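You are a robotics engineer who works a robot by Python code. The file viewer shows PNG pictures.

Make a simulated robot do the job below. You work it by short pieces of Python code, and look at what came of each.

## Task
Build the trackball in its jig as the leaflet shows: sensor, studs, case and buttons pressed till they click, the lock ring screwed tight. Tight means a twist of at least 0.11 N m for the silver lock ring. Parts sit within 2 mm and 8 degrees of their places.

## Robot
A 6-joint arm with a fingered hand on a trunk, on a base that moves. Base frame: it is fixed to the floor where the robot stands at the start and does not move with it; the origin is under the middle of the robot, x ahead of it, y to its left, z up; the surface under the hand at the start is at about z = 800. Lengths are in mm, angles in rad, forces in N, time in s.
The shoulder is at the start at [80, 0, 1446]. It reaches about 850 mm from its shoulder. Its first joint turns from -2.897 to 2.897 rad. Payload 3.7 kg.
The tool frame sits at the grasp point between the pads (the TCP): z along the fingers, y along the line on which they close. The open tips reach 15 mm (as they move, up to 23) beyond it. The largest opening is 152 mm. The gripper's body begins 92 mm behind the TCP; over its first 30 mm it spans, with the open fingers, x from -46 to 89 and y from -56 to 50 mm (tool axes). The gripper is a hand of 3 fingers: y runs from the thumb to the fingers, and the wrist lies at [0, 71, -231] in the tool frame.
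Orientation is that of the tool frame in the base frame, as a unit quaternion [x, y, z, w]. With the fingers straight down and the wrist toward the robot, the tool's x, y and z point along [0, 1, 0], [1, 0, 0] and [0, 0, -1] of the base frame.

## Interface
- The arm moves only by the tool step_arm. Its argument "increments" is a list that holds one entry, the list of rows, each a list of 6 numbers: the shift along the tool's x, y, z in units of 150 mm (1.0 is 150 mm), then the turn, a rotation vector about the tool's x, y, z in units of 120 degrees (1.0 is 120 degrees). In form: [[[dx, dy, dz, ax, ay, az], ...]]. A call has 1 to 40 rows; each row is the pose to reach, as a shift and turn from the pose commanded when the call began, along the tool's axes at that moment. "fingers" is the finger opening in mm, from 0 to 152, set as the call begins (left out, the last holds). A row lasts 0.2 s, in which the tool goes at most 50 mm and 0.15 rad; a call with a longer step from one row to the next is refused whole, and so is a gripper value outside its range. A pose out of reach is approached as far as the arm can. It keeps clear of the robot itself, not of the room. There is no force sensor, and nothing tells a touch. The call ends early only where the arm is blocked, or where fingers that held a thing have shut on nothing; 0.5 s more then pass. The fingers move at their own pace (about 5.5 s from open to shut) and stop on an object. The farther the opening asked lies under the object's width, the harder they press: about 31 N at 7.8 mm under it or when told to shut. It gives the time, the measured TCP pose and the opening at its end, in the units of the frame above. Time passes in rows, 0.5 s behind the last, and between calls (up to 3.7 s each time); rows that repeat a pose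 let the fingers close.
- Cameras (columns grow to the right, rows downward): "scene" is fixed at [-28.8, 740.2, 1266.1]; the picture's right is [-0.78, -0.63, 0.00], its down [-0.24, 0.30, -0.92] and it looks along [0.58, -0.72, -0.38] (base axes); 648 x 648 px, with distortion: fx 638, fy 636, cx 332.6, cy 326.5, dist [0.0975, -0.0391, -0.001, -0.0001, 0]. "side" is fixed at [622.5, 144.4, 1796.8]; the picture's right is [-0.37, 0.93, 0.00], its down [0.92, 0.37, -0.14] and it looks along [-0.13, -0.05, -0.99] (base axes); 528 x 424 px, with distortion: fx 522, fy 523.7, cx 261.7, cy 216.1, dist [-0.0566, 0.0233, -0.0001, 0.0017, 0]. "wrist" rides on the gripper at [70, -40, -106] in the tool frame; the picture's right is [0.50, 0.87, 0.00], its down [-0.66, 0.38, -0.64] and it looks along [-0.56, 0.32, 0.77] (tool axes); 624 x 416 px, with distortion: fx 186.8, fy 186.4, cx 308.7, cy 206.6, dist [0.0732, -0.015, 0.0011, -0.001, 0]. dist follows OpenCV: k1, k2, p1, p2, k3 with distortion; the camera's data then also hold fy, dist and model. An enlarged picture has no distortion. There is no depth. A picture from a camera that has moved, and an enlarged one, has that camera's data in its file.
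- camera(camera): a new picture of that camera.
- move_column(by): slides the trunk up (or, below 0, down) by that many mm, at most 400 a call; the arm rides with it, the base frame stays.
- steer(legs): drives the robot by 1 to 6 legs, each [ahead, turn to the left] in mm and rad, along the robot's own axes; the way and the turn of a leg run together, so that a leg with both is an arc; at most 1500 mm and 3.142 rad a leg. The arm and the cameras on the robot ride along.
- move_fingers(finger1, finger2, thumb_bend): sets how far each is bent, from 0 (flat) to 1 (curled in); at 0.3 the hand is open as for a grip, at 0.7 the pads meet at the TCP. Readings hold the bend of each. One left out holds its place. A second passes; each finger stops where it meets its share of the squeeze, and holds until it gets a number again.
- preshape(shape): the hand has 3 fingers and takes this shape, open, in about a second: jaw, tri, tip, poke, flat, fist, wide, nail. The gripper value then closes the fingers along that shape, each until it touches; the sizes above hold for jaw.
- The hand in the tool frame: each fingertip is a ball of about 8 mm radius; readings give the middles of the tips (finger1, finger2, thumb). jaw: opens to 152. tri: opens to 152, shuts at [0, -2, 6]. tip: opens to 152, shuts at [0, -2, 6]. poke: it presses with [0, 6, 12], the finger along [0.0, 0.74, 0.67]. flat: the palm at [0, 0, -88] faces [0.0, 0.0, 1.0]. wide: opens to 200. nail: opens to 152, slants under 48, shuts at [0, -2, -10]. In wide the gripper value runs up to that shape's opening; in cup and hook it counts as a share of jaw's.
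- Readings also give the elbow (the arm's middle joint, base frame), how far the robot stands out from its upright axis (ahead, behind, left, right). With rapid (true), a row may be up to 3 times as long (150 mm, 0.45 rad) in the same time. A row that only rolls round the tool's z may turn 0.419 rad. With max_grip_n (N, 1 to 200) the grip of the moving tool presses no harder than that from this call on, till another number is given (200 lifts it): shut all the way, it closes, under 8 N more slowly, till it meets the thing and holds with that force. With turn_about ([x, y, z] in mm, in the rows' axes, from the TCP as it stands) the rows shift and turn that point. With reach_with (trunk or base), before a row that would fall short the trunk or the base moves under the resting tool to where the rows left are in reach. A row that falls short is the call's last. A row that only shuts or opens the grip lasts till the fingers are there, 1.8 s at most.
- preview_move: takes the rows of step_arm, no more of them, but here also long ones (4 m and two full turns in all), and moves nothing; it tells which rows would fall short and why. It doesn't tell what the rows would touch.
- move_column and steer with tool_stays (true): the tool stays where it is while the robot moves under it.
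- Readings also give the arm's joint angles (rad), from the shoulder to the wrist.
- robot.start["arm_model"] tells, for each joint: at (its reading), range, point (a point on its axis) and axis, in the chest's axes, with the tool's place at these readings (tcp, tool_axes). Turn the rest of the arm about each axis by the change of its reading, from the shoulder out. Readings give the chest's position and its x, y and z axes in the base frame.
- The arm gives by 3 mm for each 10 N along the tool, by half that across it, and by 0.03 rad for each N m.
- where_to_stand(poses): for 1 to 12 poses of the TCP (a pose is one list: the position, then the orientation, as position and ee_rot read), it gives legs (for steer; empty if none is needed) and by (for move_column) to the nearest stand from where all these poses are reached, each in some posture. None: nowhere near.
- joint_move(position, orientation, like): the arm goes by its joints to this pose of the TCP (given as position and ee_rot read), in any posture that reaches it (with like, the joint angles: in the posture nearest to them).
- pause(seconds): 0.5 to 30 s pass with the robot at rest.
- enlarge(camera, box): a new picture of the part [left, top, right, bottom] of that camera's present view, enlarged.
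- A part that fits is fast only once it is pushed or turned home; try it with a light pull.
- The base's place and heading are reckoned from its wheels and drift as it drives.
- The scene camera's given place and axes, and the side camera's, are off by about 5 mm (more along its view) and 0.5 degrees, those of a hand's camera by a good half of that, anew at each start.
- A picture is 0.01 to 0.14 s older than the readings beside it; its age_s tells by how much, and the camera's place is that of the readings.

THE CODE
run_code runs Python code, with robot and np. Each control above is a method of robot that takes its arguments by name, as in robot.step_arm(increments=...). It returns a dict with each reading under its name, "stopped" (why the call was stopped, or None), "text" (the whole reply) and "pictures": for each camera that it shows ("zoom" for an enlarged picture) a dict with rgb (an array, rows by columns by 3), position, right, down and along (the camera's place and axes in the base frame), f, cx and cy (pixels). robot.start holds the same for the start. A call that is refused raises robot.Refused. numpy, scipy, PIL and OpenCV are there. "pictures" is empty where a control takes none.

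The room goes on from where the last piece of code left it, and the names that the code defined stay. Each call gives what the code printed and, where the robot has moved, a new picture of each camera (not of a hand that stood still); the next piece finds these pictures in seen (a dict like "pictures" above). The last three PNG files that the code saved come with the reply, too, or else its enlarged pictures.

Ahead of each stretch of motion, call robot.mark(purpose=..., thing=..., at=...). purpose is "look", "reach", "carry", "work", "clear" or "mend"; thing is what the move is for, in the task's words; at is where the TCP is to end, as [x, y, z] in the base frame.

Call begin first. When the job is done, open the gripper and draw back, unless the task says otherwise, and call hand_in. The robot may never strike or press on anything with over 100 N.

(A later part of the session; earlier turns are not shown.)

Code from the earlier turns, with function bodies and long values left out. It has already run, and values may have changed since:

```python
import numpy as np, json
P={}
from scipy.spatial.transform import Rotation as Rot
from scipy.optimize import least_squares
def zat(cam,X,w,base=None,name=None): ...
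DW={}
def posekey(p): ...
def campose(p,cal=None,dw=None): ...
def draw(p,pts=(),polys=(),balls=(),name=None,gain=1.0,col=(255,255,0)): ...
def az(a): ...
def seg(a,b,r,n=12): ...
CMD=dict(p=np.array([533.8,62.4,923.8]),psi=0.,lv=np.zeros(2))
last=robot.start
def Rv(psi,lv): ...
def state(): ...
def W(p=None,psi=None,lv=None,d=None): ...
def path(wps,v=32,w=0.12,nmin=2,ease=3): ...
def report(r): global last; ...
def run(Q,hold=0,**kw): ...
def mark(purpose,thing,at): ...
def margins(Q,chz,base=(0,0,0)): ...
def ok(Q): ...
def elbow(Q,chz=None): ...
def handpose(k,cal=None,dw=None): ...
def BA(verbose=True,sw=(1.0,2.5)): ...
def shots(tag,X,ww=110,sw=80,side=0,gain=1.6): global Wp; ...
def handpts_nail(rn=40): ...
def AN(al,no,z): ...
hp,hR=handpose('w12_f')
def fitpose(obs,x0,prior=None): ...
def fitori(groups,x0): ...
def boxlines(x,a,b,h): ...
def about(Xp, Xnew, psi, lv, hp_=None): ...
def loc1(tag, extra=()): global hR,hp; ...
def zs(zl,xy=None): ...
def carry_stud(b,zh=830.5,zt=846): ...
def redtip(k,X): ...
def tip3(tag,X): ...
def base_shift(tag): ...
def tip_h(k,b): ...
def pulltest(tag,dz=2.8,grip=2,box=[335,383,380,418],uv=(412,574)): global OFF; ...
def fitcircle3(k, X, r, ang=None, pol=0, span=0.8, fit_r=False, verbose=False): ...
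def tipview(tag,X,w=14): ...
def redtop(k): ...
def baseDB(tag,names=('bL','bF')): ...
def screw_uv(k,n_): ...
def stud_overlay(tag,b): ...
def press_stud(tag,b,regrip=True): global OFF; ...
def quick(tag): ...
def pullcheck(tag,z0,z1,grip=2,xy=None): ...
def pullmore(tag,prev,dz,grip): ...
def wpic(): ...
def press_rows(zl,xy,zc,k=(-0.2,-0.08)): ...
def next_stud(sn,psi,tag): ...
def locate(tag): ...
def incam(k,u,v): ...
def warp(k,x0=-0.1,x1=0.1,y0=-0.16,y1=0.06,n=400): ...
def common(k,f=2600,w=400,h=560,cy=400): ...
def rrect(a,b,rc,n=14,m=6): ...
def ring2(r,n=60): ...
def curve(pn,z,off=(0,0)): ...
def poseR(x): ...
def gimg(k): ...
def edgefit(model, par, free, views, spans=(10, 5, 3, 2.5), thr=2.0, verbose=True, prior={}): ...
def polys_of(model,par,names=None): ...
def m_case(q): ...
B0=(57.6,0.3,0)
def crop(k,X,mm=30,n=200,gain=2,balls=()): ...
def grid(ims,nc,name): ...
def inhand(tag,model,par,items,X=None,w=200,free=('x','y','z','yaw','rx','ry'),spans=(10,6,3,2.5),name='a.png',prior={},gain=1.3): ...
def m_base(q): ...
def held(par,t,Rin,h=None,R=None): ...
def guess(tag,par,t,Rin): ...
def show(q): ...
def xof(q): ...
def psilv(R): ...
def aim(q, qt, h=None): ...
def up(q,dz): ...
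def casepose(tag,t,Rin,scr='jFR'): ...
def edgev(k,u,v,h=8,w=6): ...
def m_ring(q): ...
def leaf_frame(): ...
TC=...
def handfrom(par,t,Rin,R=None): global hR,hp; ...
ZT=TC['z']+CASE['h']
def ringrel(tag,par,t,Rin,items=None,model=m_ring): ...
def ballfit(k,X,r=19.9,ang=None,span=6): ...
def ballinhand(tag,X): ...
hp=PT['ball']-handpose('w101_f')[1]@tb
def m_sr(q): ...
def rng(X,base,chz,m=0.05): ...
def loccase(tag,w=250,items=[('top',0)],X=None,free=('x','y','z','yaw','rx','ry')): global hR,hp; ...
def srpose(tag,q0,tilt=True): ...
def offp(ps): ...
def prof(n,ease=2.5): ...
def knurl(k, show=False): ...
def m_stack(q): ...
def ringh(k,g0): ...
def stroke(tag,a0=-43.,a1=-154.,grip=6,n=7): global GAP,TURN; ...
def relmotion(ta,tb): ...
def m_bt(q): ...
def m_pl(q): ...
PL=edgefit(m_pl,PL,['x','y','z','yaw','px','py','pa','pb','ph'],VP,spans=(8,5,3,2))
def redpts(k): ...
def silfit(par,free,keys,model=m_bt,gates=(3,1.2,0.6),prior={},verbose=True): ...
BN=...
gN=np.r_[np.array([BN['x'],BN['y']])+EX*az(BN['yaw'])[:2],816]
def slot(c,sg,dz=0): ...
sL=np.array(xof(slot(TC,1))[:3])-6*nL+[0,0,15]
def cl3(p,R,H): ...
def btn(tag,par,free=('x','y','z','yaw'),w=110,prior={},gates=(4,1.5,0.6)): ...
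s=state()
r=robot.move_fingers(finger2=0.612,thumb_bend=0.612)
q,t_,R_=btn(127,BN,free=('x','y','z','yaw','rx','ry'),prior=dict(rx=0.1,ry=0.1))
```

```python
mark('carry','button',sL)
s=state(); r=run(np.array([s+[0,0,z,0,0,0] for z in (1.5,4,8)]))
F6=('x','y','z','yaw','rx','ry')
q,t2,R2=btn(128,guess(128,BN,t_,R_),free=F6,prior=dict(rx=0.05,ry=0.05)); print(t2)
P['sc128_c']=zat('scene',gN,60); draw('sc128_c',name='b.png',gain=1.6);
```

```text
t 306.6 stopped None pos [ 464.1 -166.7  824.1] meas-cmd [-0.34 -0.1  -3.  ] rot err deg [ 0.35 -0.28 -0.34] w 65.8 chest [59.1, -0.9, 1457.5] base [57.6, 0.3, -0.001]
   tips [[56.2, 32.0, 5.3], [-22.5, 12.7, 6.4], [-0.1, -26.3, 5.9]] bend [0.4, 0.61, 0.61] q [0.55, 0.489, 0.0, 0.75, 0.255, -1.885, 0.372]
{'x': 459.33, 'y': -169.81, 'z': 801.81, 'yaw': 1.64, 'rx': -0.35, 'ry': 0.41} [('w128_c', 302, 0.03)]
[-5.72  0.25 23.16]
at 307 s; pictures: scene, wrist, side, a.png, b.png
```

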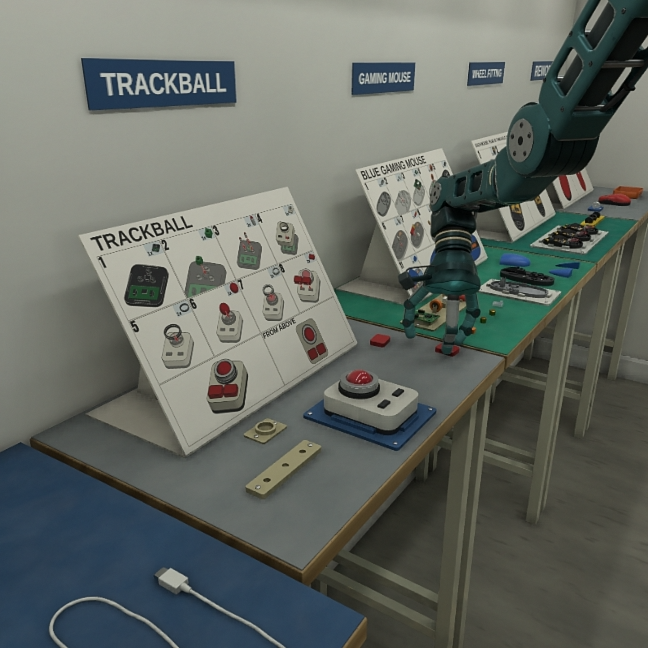

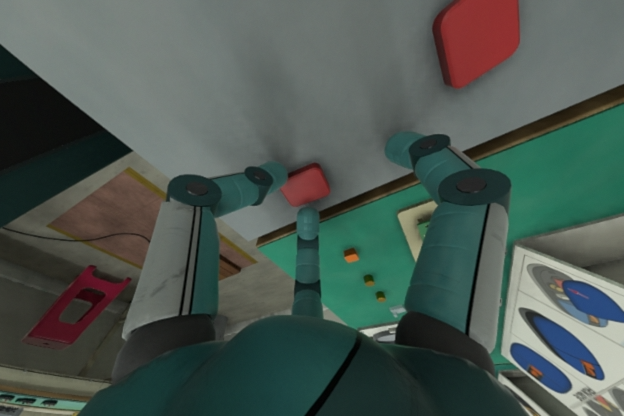

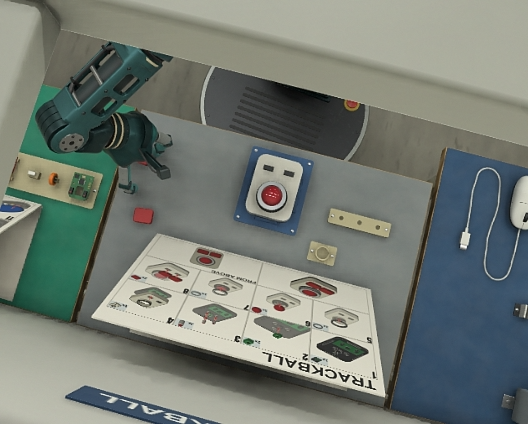

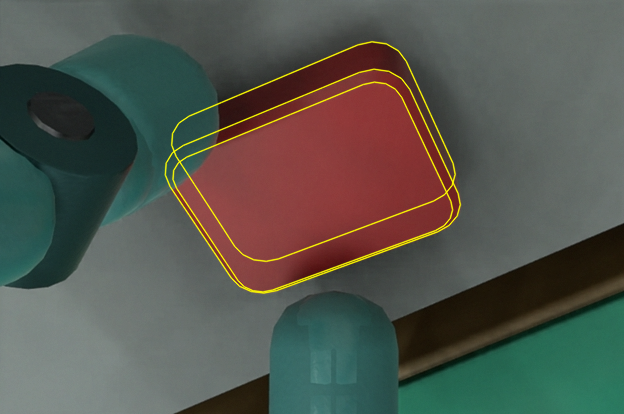

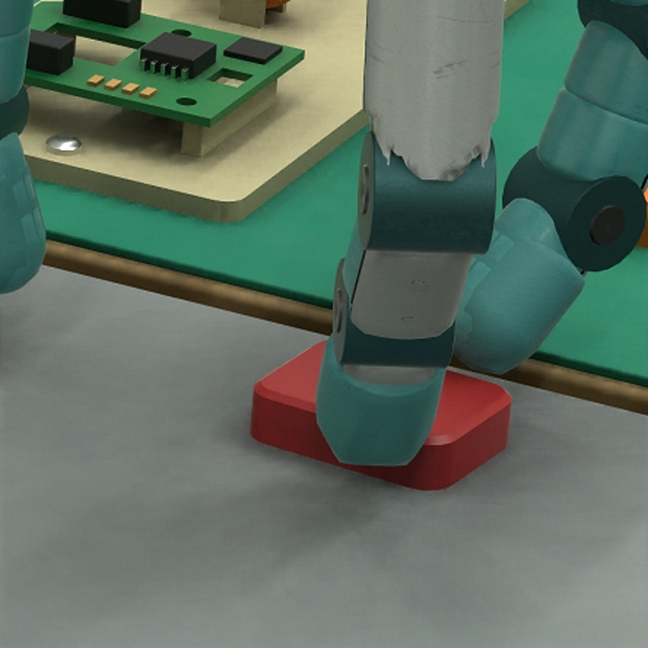

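```python
mark('mend','button',gN)
h,R=handpose('w128_f'); dyaw=(q['yaw']-60)-np.degrees(np.arctan2(R[1,1],R[0,1])); hn=np.array(xof(q)[:3])+7.0*az(q['yaw'])+[0,0,15.0]; d=hn-h; print(d,dyaw)
s=state(); e=s+np.r_[d,dyaw,0,0]
r=run(np.array([s+(e-s)*[.6,.6,0,.6,0,0],s+(e-s)*[1,1,0.15,1,0,0],s+(e-s)*[1,1,0.45,1,0,0],s+(e-s)*[1,1,0.8,1,0,0],e]))
qb,t_,R_=btn(129,q,free=F6,prior=dict(rx=0.1,ry=0.1)); print(t_)
r=robot.move_fingers(finger2=0.632,thumb_bend=0.632); report(r)
qb,t_,R_=btn(130,qb,free=F6,prior=dict(rx=0.1,ry=0.1)); print(t_)
P['sc130_c']=zat('scene',gN,60); draw('sc130_c',name='b.png',gain=1.6);
```

```text
[ 2.78 -3.41 -8.21] -5.327004575946468
t 307.9 stopped None pos [ 467.1 -170.2  815.1] meas-cmd [-0.11 -0.19 -3.79] rot err deg [ 0.36 -0.4  -0.05] w 65.8 chest [59.0, -0.9, 1457.5] base [57.6, 0.3, -0.001]
   tips [[56.2, 32.0, 5.3], [-22.5, 12.7, 6.4], [-0.1, -26.3, 5.9]] bend [0.4, 0.61, 0.61] q [0.567, 0.525, 0.0, 0.646, 0.293, -1.803, 0.421]
{'x': 460.82, 'y': -171.0, 'z': 801.18, 'yaw': 2.29, 'rx': -0.18, 'ry': -0.06} [('w129_c', 280, 0.02)]
[-6.51 -3.24 15.07]
t 309.1 stopped None pos [ 465.9 -169.6  816.6] meas-cmd [-1.31  0.41 -2.29] rot err deg [ 0.07 -0.24 -0.16] w 63.3 chest [58.4, -0.5, 1457.5] base [57.6, 0.3, -0.001]
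   tips [[56.2, 32.0, 5.3], [-20.8, 11.6, 7.1], [-0.7, -22.4, 5.9]] bend [0.4, 0.61, 0.63] q [0.565, 0.524, 0.0, 0.653, 0.293, -1.808, 0.422]
{'x': 461.37, 'y': -172.46, 'z': 801.16, 'yaw': -0.94, 'rx': 0.23, 'ry': 0.04} [('w130_c', 250, 0.02)]
[-6.5  -1.28 15.85]
at 309 s; pictures: scene, wrist, side, a.png, b.png
```

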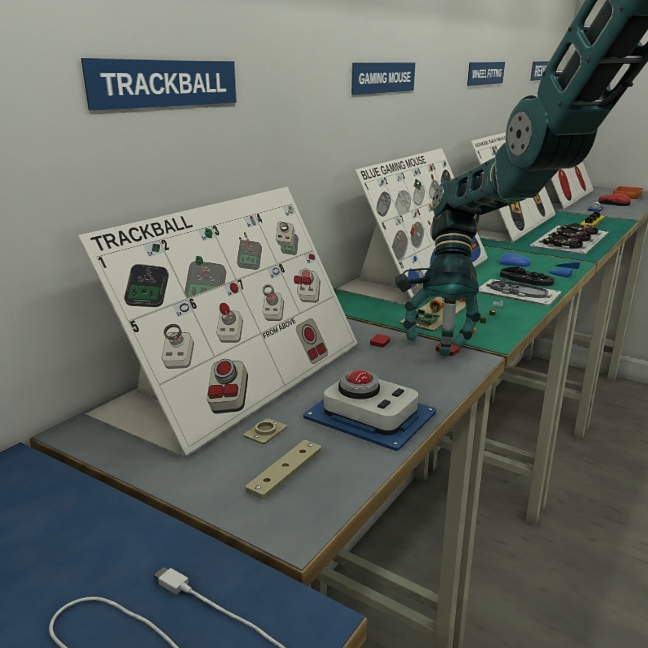

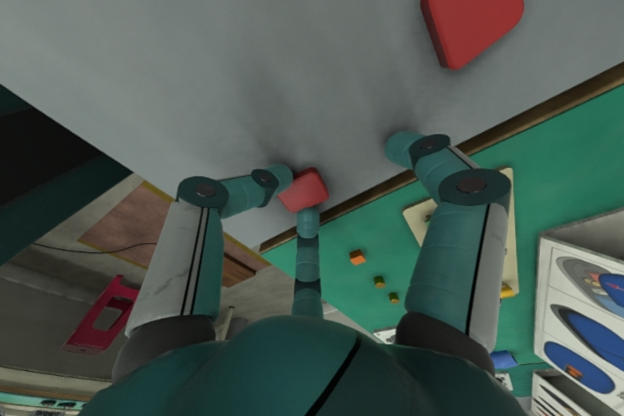

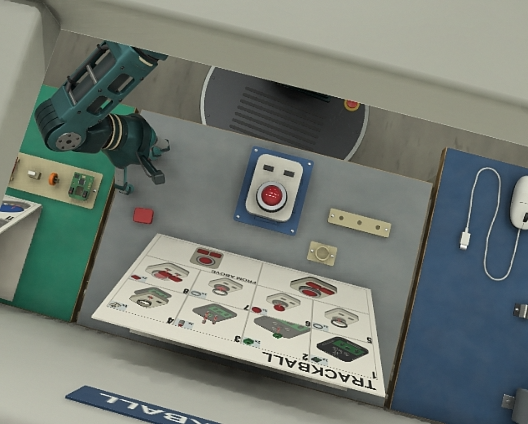

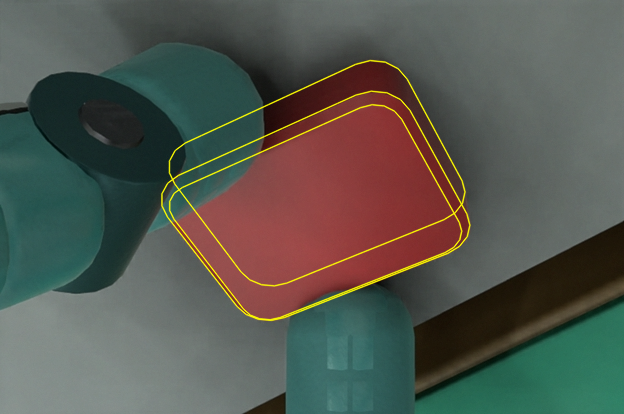

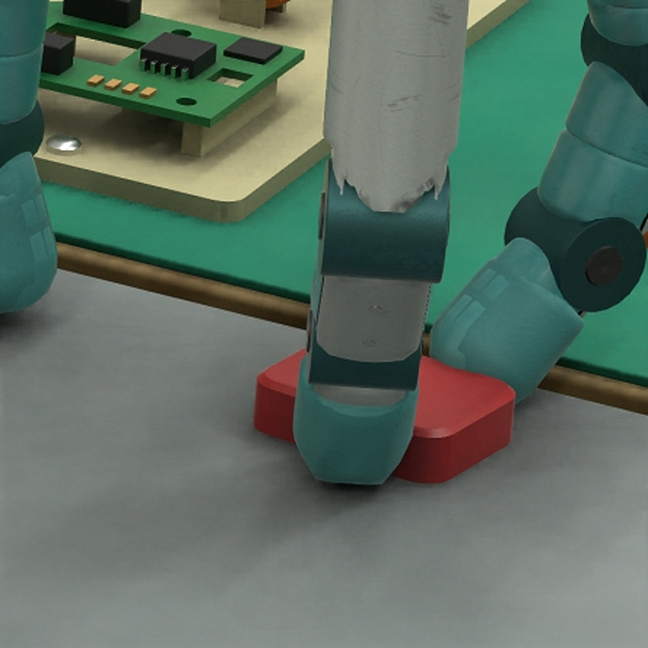

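```python
mark('carry','button',sL)
s=state(); r=run(np.array([s+[0,0,z,0,0,0] for z in (1.5,4,7)]))
q,t2,R2=btn(131,guess(131,BN,t_,R_),free=F6,prior=dict(rx=0.05,ry=0.05)); print(t2)
P['sc131_c']=zat('scene',gN,60); draw('sc131_c',name='b.png',gain=1.6);
```

```text
t 310.1 stopped None pos [ 467.2 -170.7  823.1] meas-cmd [-0.01 -0.69 -2.79] rot err deg [ 0.22 -0.32 -0.16] w 62.8 chest [59.0, -0.9, 1457.5] base [57.6, 0.3, -0.001]
   tips [[56.2, 32.0, 5.3], [-22.6, 12.2, 6.4], [-0.1, -21.3, 7.4]] bend [0.4, 0.61, 0.64] q [0.565, 0.504, 0.0, 0.717, 0.298, -1.85, 0.435]
{'x': 462.75, 'y': -171.53, 'z': 805.41, 'yaw': -1.04, 'rx': 0.85, 'ry': 1.15} [('w131_c', 247, 0.02)]
[-6.76 -1.22 17.05]
at 310 s; pictures: scene, wrist, side, a.png, b.png
```

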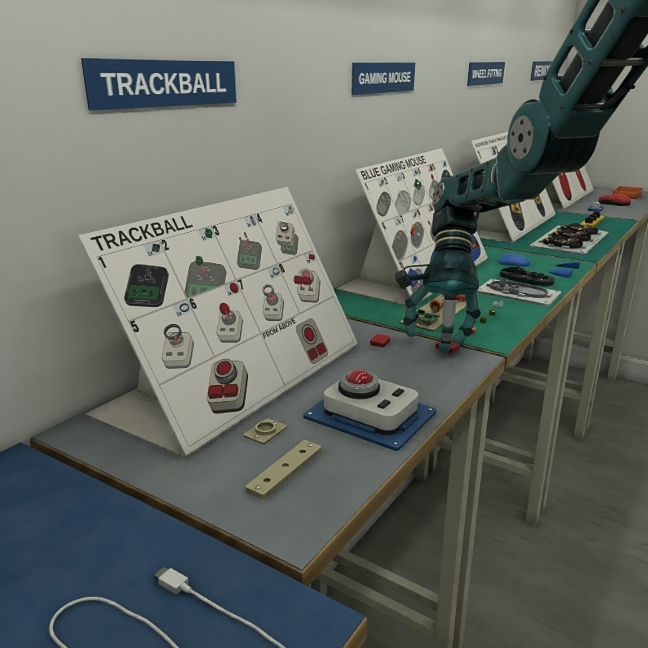

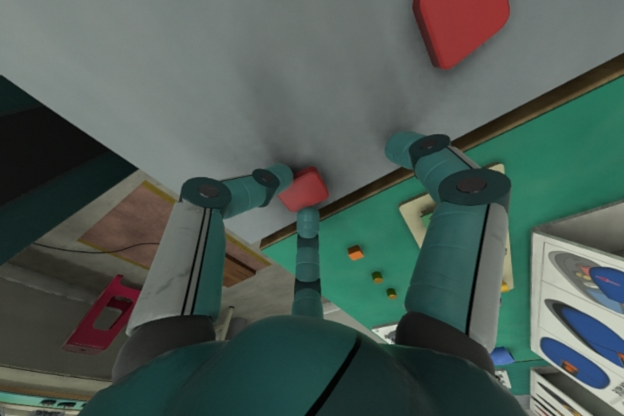

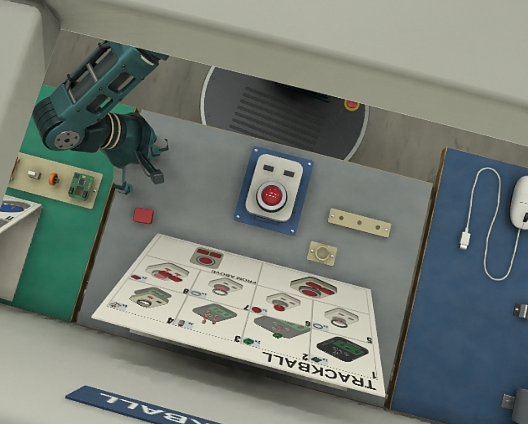

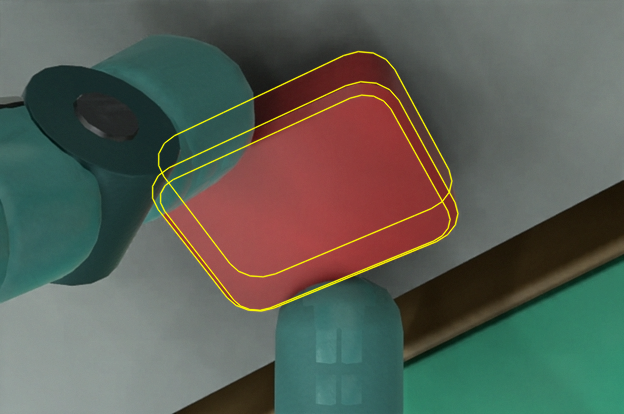

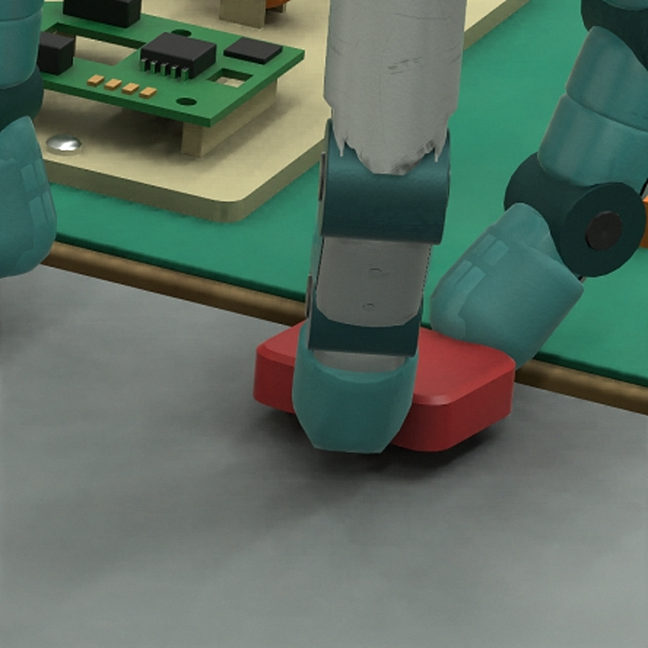

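```python
OFF=np.array([0,0.2,2.0])
qn=held(BN,t2,R2,R=handpose('w131_f')[1]); TL=slot(TC,1); TL['yaw']-=180; e=aim(qn,up(TL,6.5)); print(e)
Q=path([W([440,-90,832],-92),np.r_[e[0]+2,e[1]-110,868,e[3]+16,e[4:]],np.r_[e[0],e[1]-12,870,e[3]+1,e[4:]],e],v=26,w=0.13); print(len(Q),margins(Q,1457,B0).round(2)); print(Q.round(0)); assert ok(Q)
r=run(Q[:6])
q,t3,R3=btn(132,guess(132,BN,t2,R2),free=F6,prior=dict(rx=0.05,ry=0.05)); print(t3,t3-t2,np.degrees(Rot.from_matrix(R3@R2.T).as_rotvec()))
```

```text
[ 400.55  104.86  862.05 -140.88    0.88    1.42]
16 [0.13 0.12 0.13 0.15 0.19 0.25 0.3  0.37 0.44 0.54 0.66 0.69 0.65 0.47 0.35 0.32]
[[ 466. -165.  826.  -60.   -0.    0.]
 [ 462. -154.  826.  -65.   -0.    0.]
 [ 457. -137.  827.  -72.   -0.    0.]
 [ 451. -121.  829.  -79.   -0.    0.]
 [ 445. -103.  830.  -87.   -0.    0.]
 [ 438.  -86.  833.  -94.   -0.    0.]
 [ 430.  -70.  839. -101.    0.    0.]
 [ 421.  -54.  848. -108.    0.    1.]
 [ 411.  -37.  858. -115.    1.    1.]
 [ 404.  -16.  866. -122.    1.    1.]
 [ 402.    9.  868. -128.    1.    1.]
 [ 401.   33.  869. -132.    1.    1.]
 [ 401.   58.  870. -136.    1.    1.]
 [ 401.   83.  870. -139.    1.    1.]
 [ 401.   99.  868. -140.    1.    1.]
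 [ 401.  105.  862. -141.    1.    1.]]
t 311.8 stopped None pos [436.7 -85.2 829.1] meas-cmd [-1.67  0.82 -3.6 ] rot err deg [-0.03 -0.08  0.09] w 62.8 chest [60.7, -0.8, 1458.4] base [57.6, 0.3, -0.001]
   tips [[56.2, 32.0, 5.3], [-22.4, 13.2, 6.8], [-0.1, -21.3, 7.4]] bend [0.4, 0.61, 0.64] q [0.49, 0.115, 0.0, 1.351, 0.637, -1.751, 1.168]
{'x': 431.09, 'y': -84.05, 'z': 813.5, 'yaw': -36.87, 'rx': 1.44, 'ry': 0.49} [('w132_c', 240, 0.02)]
[-6.86 -1.05 17.19] [-0.1   0.17  0.14] [0.03 0.07 0.33]
at 312 s; pictures: scene, wrist, side, a.png
```

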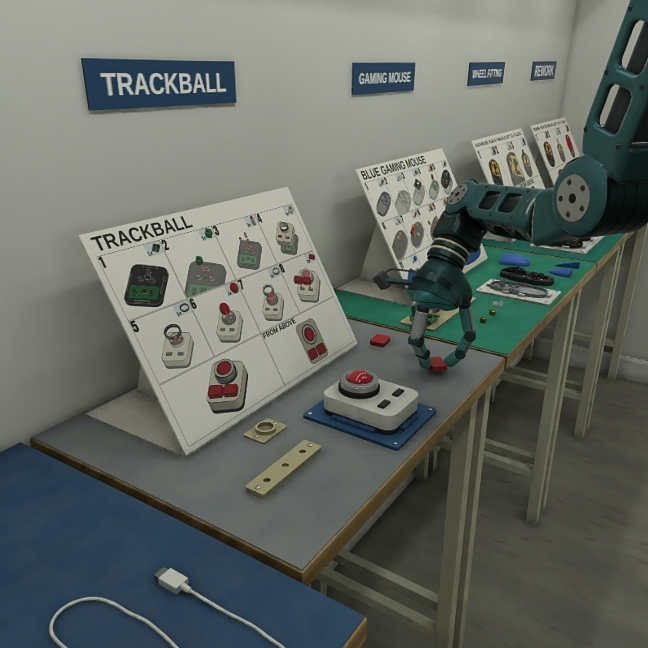

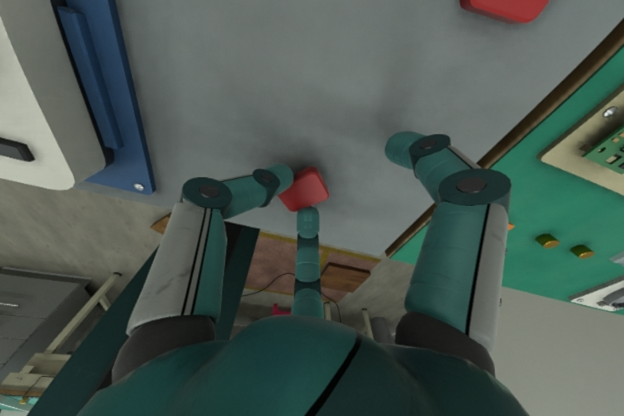

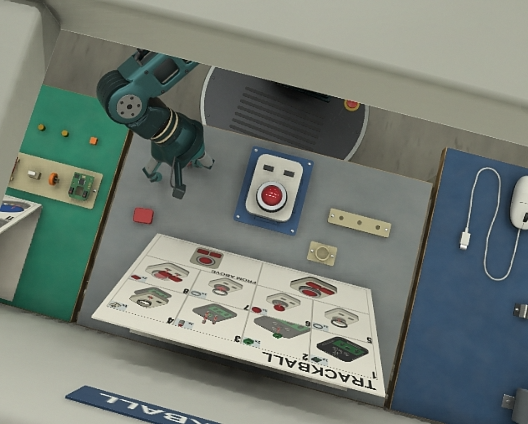

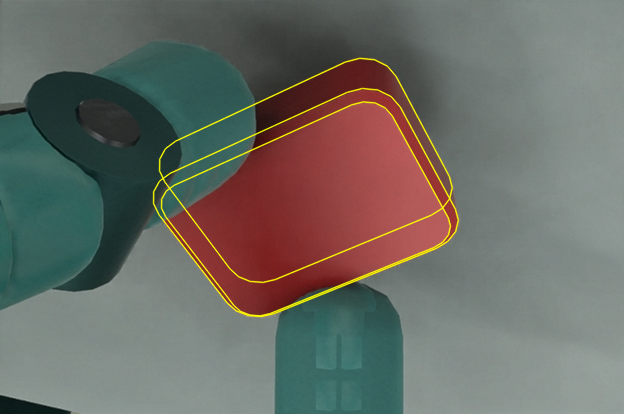

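```python
def fingerpts(tips):
    Hh=[]
    for tp in np.array(tips):
        rt=np.hypot(*tp[:2]); d=np.r_[tp[:2]/rt,0]; u=(rt-21)/63; hub=d*(39+40*u)+[0,0,-11-7*u+tp[2]-6.3]; Hh+=seg(tp,hub,9)
        side=np.cross(d,[0,0,1]); Hh+=[np.r_[hub+10*(np.cos(a)*d+np.sin(a)*np.array([0,0,1]))+sg*9.7*side,0] for a in np.linspace(0,6.28,24) for sg in (-1,0,1)]
    return np.array(Hh)
def ringclear(q_,Hh):
    X=Hh[:,:3]@Rv(q_[3],q_[4:]).T+q_[:3]-OFF; rho=np.hypot(X[:,0]-TC['x'],X[:,1]-TC['y']); z=X[:,2]-ZT
    d=np.minimum(np.hypot(np.maximum(rho-27.2,0),np.maximum(z-17.8,0)),np.hypot(np.maximum(rho-29.6,0),np.maximum(z-7,0))); d=np.minimum(d,np.hypot(rho,z-8.9)-19.9); return round(float((d-Hh[:,3]).min()),1)
OFF=np.array([0.2,0.3,2.1]); Hh=fingerpts(last['fingertips'])
qn=held(BN,t3,R3,R=handpose('w132_f')[1]); e=aim(qn,up(TL,7)); print(e,[ringclear(e-[0,0,dz,0,0,0],Hh) for dz in (0,3,5,7)])
Q=path([np.r_[e[0],e[1]-110,874,e[3]+16,e[4:]],np.r_[e[0]-2,e[1]-8,880,e[3]+1,e[4:]],e],v=26,w=0.13); cc=[ringclear(q_,Hh) for q_ in Q]; print(len(Q),margins(Q,1457,B0).round(2),cc); assert ok(Q) and min(cc)>2
mark('carry','button',e[:3]); r=run(Q)
def locpl(tag,pl):
    global hp,hR
    kf=f'w{tag}_f'; P[kf]=P.get(kf) or wpic(); k=f'w{tag}_k'; P[k]=zat('wrist',[425,93,836],300,P[kf]); V={k:[('top',0),('p'+pl,1),('t'+pl,-1)] if pl else [('top',0)]}; c0=dict(PL,**{a:TC[a] for a in ('x','y','z','yaw')})
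    c=edgefit(m_pl,c0,['x','y','z'],V,spans=(8,5),verbose=False); c=edgefit(m_pl,c,['x','y','z','yaw','rx','ry'],V,spans=(4,3,2.5),prior=dict(rx=0.5,ry=0.5))
    M=np.array([[0,0,21],[38,44,21],[38,-44,21],[-78,44,21],[-78,-44,21],[0,0,60]],float); o,R=campose(P[kf]); A=(M@poseR(xof(c)).T+xof(c)[:3]-o)@R; Bw=M@poseR(xof(TC)).T+xof(TC)[:3]; key=posekey(P[kf])
    def f(x):
        oo,RR=campose(P[kf],dw={key:x}); return ((Bw-oo)@RR-A).ravel()
    DW[key]=least_squares(f,np.zeros(6)).x; hp,hR=handpose(kf); print('hand',hp,'cmd-hand',CMD['p']-hp,'rot',np.degrees(Rot.from_matrix(hR@Rv(CMD['psi'],CMD['lv']).T).as_rotvec())); draw(k,polys=polys_of(m_pl,c0),name='c.png',gain=1.3)
def btrel(tag,t,Rin,T,pl):
    locpl(tag,pl); q,t,Rin=btn(tag,guess(tag,BN,t,Rin),free=F6,prior=dict(rx=0.05,ry=0.05),gates=(2,1,0.5))
    ks=f'sc{tag}_c'; P[ks]=zat('scene',[399,90,842],56); q2=silfit(q,list(F6),[ks,f'w{tag}_c'],gates=(1.5,0.8,0.4)); draw(ks,polys=polys_of(m_bt,q2)+polys_of(m_pl,dict(PL,**{a:TC[a] for a in ('x','y','z','yaw')}),['top','pL','pR']),name='b.png',gain=1.6)
    for qq in (q,q2): print('button minus seat',(np.array(xof(qq))-xof(T)).round(2))
    return q2,t,Rin
q,t3,R3=btrel(133,t3,R3,TL,'R'); print(t3)
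```

```text
[ 401.    105.    862.78 -140.65    0.78    1.58] [3.5, 3.0, 2.3, 2.0]
11 [0.26 0.29 0.35 0.43 0.54 0.66 0.65 0.6  0.4  0.32 0.32] [99.6, 90.9, 78.0, 63.9, 47.5, 30.9, 19.7, 10.4, 9.6, 6.2, 3.5]
t 314.4 stopped None pos [400.6 105.1 860.4] meas-cmd [-0.4   0.1  -2.38] rot err deg [0.18 0.01 0.08] w 62.8 chest [60.6, -0.4, 1458.4] base [57.6, 0.3, -0.001]
   tips [[56.2, 32.0, 5.3], [-22.4, 13.2, 6.8], [-0.1, -21.3, 7.4]] bend [0.4, 0.61, 0.64] q [-0.305, -0.229, 0.0, 1.838, 0.274, -0.988, 2.677]
{'x': 450.32, 'y': 95.19, 'z': 815.31, 'yaw': 6.14, 'rx': 0.01, 'ry': -0.0}
[('w133_k', 'top', 48, 0.01), ('w133_k', 'pR', 9, 0.03), ('w133_k', 'tR', 9, 0.04)]
hand [402.14 105.43 861.2 ] cmd-hand [-1.13 -0.43  1.58] rot [ 0.14 -0.    0.02]
{'x': 397.5, 'y': 111.46, 'z': 842.84, 'yaw': -82.67, 'rx': -1.59, 'ry': 1.8} [('w133_c', 195, 0.02)]
{'x': 398.29, 'y': 111.0, 'z': 843.86, 'yaw': -83.54, 'rx': 0.25, 'ry': -0.2} [('sc133_c', 257, 0.03), ('w133_c', 206, 0.03)]
button minus seat [ 0.45  1.3   6.47  1.2  -1.59  1.8 ]
button minus seat [ 1.25  0.84  7.49  0.33  0.25 -0.2 ]
[-7.8  -0.72 18.26]
at 314 s; pictures: scene, wrist, side, c.png, a.png, b.png
```

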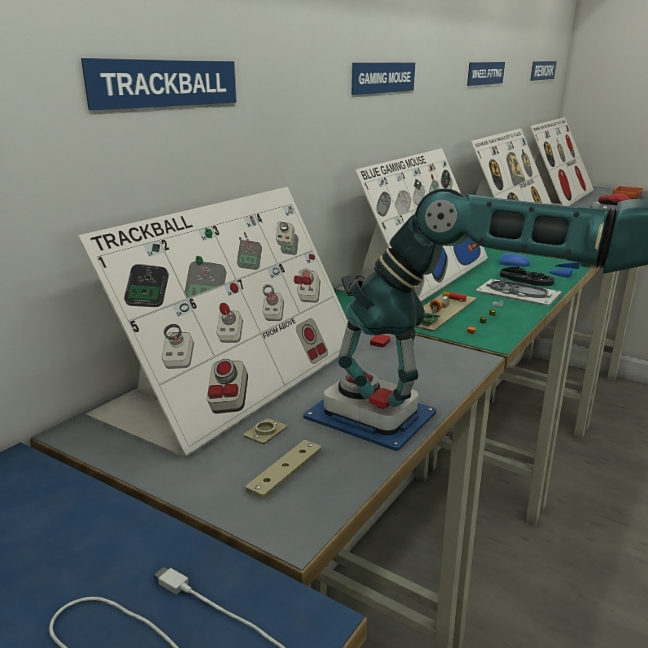

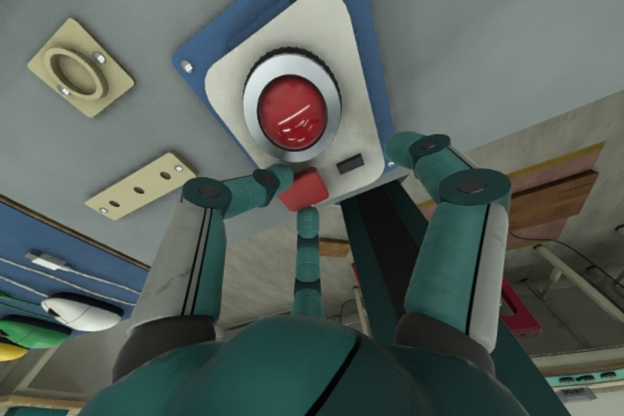

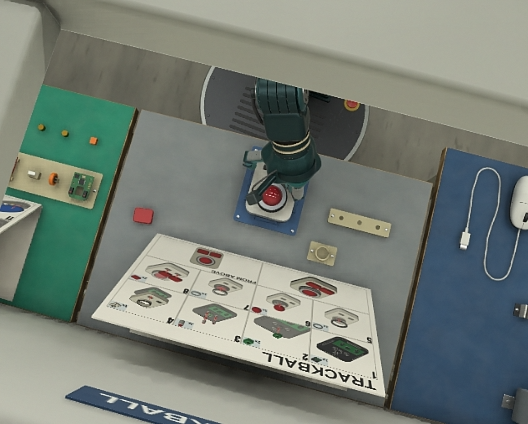

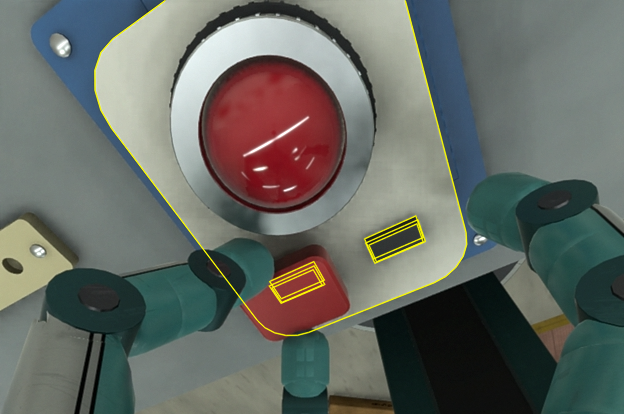

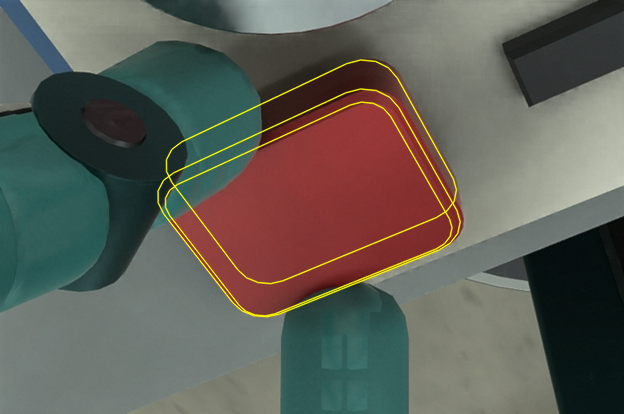

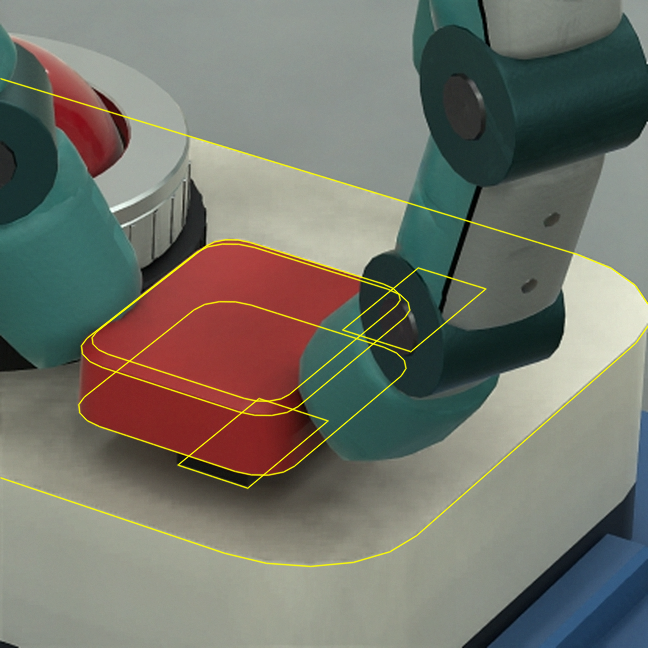

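```python
def btrel(tag,t,Rin,T,pl):
    locpl(tag,pl); q=guess(tag,BN,t,Rin); kw,ks=f'w{tag}_c',f'sc{tag}_c'; P[kw]=zat('wrist',np.array(xof(q)[:3])+[0,0,5],110,P[f'w{tag}_f']); P[ks]=zat('scene',[399,90,842],56)
    q=silfit(q,['x','y','z'],[ks,kw],gates=(2,1),verbose=False); q=silfit(q,list(F6),[ks,kw],gates=(1,0.6,0.4))
    draw(kw,polys=polys_of(m_bt,q),name='a.png',gain=1.4); draw(ks,polys=polys_of(m_bt,q)+polys_of(m_pl,dict(PL,**{a:TC[a] for a in ('x','y','z','yaw')}),['top','pL','pR']),name='b.png',gain=1.6)
    t=hR.T@(np.array(xof(q)[:3])-hp); print('button minus seat',(np.array(xof(q))-xof(T)).round(2),'in hand',t); return q,t,hR.T@poseR(xof(q))
t3=hR.T@(np.array(xof(q)[:3])-hp); R3=hR.T@poseR(xof(q)); print(t3)
s=state(); d=np.array([-0.8,-0.7,-2.5,-0.3,0,0])
r=run(np.array([s+0.6*d,s+d]))
q,t3,R3=btrel(134,t3,R3,TL,'R')
```

```text
[-6.93 -1.02 17.24]
t 315.1 stopped None pos [399.7 104.6 856.8] meas-cmd [-0.5   0.3  -3.48] rot err deg [0.18 0.02 0.02] w 62.8 chest [60.4, -0.5, 1458.4] base [57.6, 0.3, -0.001]
   tips [[56.2, 32.0, 5.3], [-22.4, 13.2, 6.8], [-0.1, -21.3, 7.4]] bend [0.4, 0.61, 0.64] q [-0.305, -0.232, 0.0, 1.829, 0.271, -0.974, 2.683]
{'x': 450.65, 'y': 95.72, 'z': 815.44, 'yaw': 6.17, 'rx': 0.01, 'ry': -0.08}
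[('w134_k', 'top', 50, 0.02), ('w134_k', 'pR', 9, 0.03), ('w134_k', 'tR', 9, 0.02)]
hand [401.   104.56 858.37] cmd-hand [-0.8  -0.25  1.91] rot [ 0.22  0.01 -0.16]
{'x': 397.19, 'y': 110.2, 'z': 841.02, 'yaw': -83.99, 'rx': 0.27, 'ry': -0.17} [('sc134_c', 257, 0.03), ('w134_c', 159, 0.05)]
button minus seat [ 0.14  0.04  4.65 -0.12  0.27 -0.17] in hand [-6.95 -1.02 17.27]
at 315 s; pictures: scene, wrist, side, c.png, a.png, b.png
```

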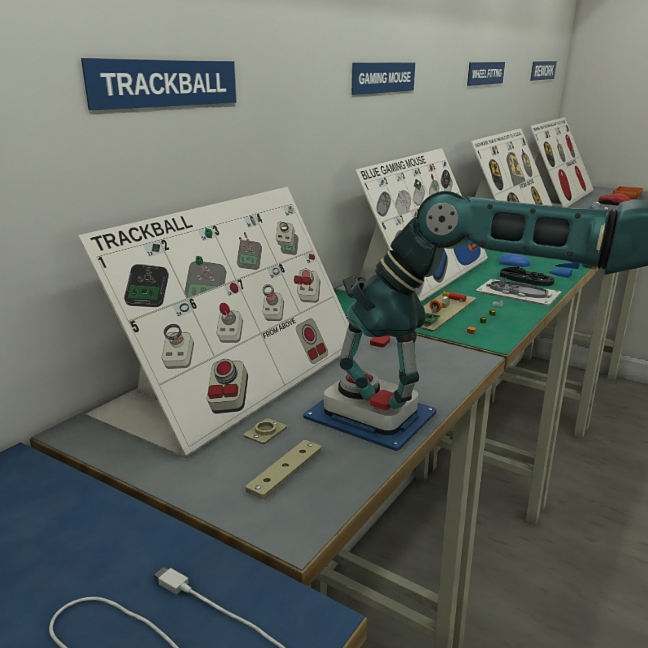

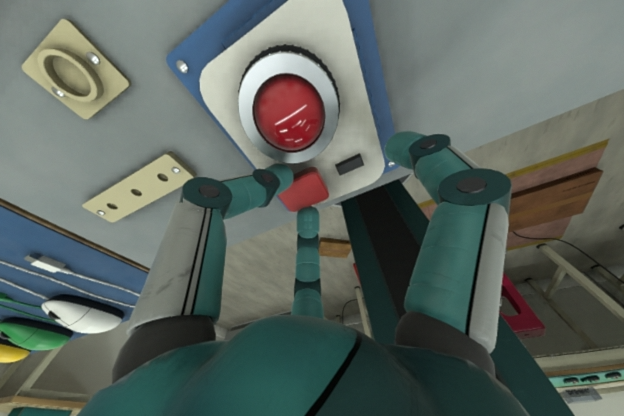

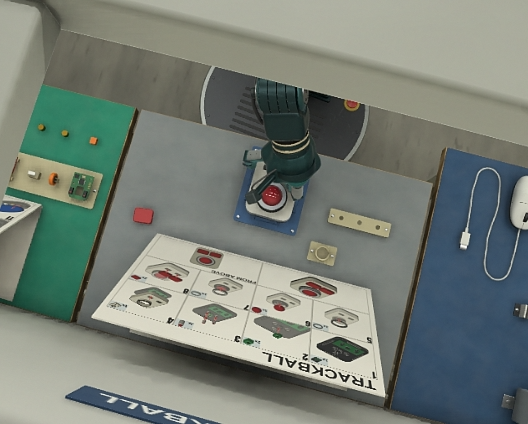

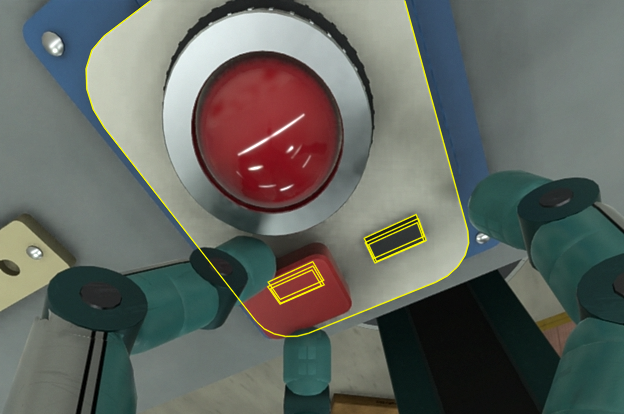

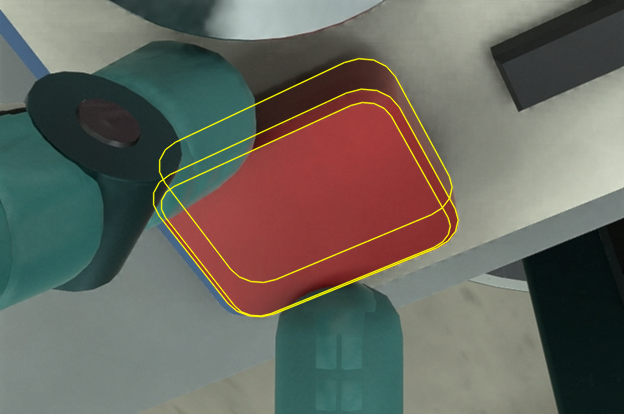

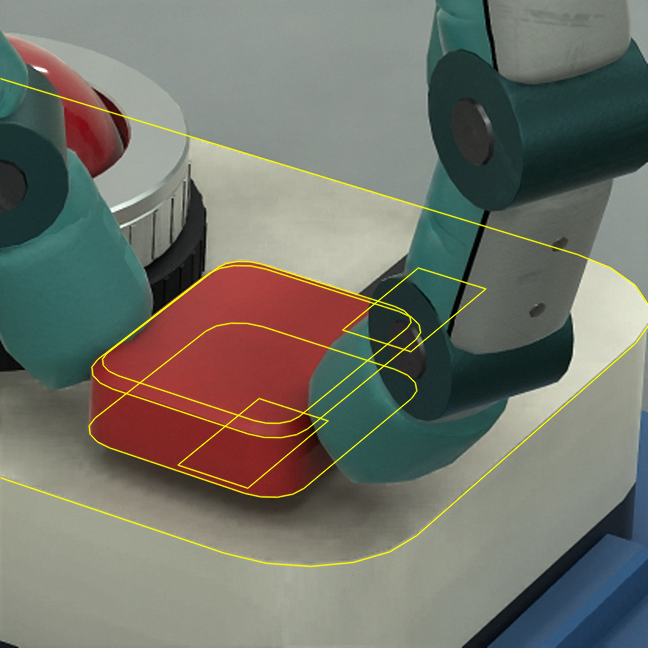

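```python
s134=state()
r=run(np.array([s134+[0,0,-z,0,0,0] for z in (1.2,2.6,3.8)]))
q,t3,R3=btrel(135,t3,R3,TL,'R')
```

```text
t 316.0 stopped None pos [399.6 104.5 853.9] meas-cmd [-0.6   0.2  -2.58] rot err deg [ 0.19 -0.24  0.02] w 62.8 chest [60.3, -0.4, 1458.4] base [57.6, 0.3, -0.001]
   tips [[56.2, 32.0, 5.3], [-22.4, 13.2, 6.8], [-0.1, -21.3, 7.4]] bend [0.4, 0.61, 0.64] q [-0.305, -0.23, 0.0, 1.813, 0.274, -0.958, 2.677]
{'x': 449.93, 'y': 97.11, 'z': 813.8, 'yaw': 6.11, 'rx': -0.09, 'ry': -0.11}
[('w135_k', 'top', 51, 0.01), ('w135_k', 'pR', 9, 0.02), ('w135_k', 'tR', 9, 0.04)]
hand [401.15 104.63 854.66] cmd-hand [-0.95 -0.33  1.82] rot [ 0.26 -0.02 -0.16]
{'x': 397.24, 'y': 110.28, 'z': 837.52, 'yaw': -84.0, 'rx': -1.51, 'ry': 0.24} [('sc135_c', 242, 0.05), ('w135_c', 174, 0.04)]
button minus seat [ 0.19  0.13  1.15 -0.13 -1.51  0.24] in hand [-7.02 -0.92 17.06]
at 316 s; pictures: scene, wrist, side, c.png, a.png, b.png
```

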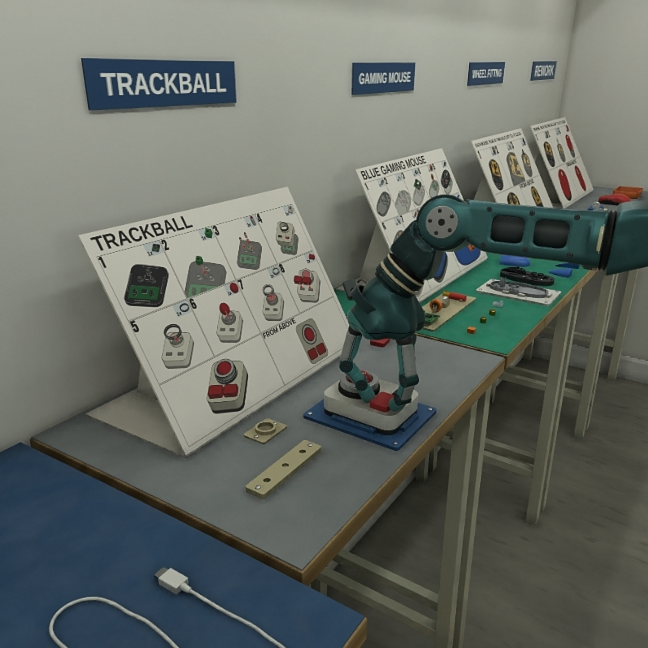

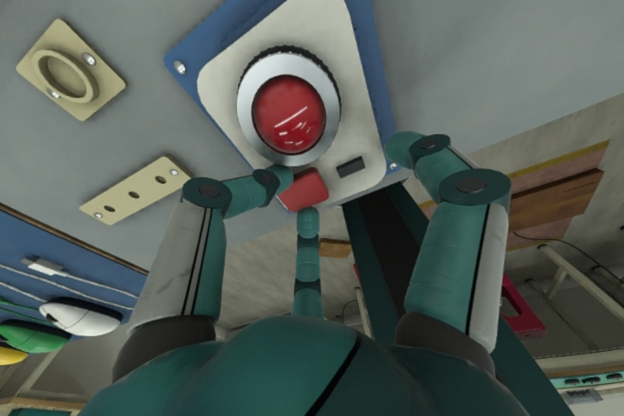

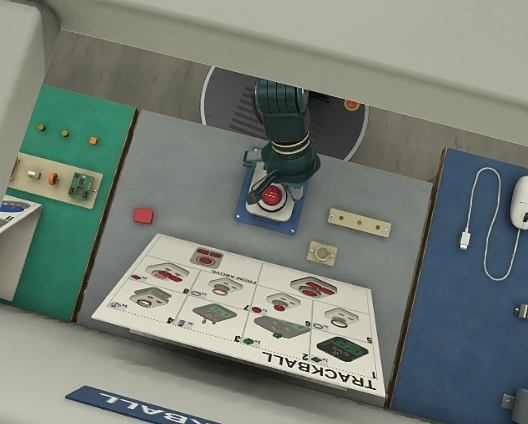

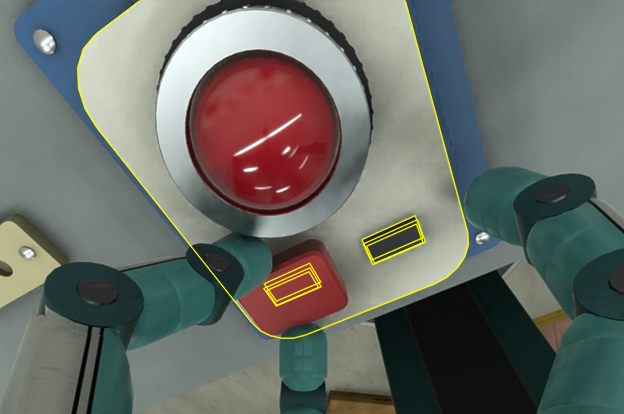

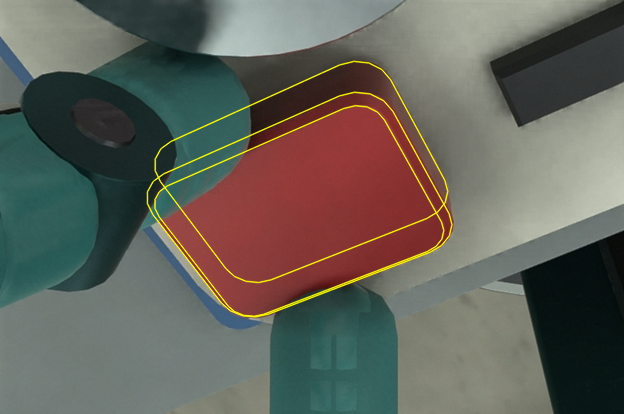

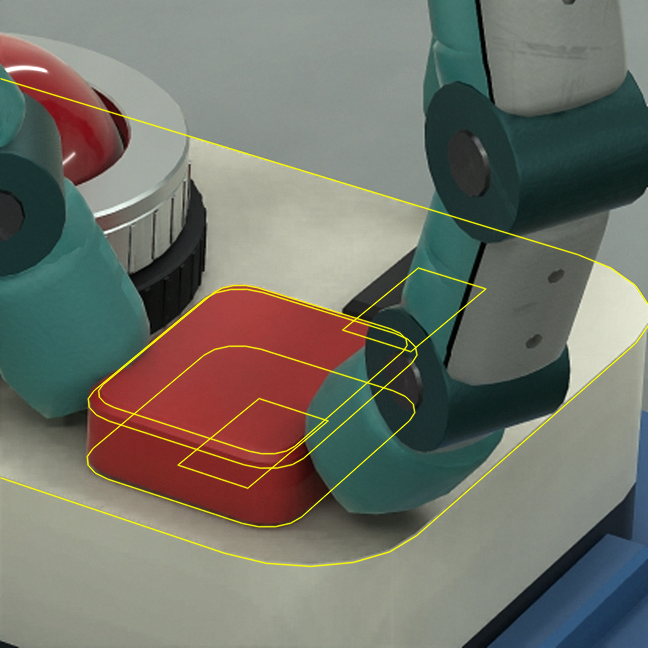

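```python
mark('work','button',CMD['p']-[0,0,4]); s135=state()
r=run(np.array([s135+[-0.12*max(d-1,0),0,-d,0,0,0] for d in (1.3,2.6,4,5.3,6.5)]))
q,t3,R3=btrel(136,t3-[0,0,1],R3,TL,'R')
```

```text
t 317.4 stopped None pos [398.8 105.  851.2] meas-cmd [-0.74  0.7   1.22] rot err deg [ 0.44  0.02 -0.14] w 63.7 chest [58.7, -0.7, 1457.7] base [57.6, 0.3, -0.001]
   tips [[56.2, 32.0, 5.3], [-21.8, 12.0, 6.6], [0.0, -22.6, 5.7]] bend [0.4, 0.62, 0.62] q [-0.302, -0.23, 0.0, 1.799, 0.281, -0.948, 2.672]
{'x': 451.27, 'y': 96.01, 'z': 815.23, 'yaw': 6.44, 'rx': 0.01, 'ry': -0.03}
[('w136_k', 'top', 45, 0.01), ('w136_k', 'pR', 9, 0.03), ('w136_k', 'tR', 9, 0.05)]
hand [399.82 104.8  851.7 ] cmd-hand [-0.28 -0.49 -1.72] rot [ 0.53  0.04 -0.42]
{'x': 397.11, 'y': 110.14, 'z': 836.58, 'yaw': -84.1, 'rx': -0.02, 'ry': 0.1} [('sc136_c', 263, 0.03), ('w136_c', 184, 0.03)]
button minus seat [ 0.06 -0.01  0.21 -0.23 -0.02  0.1 ] in hand [-5.95 -1.56 15.05]
at 317 s; pictures: scene, wrist, side, c.png, a.png, b.png
```

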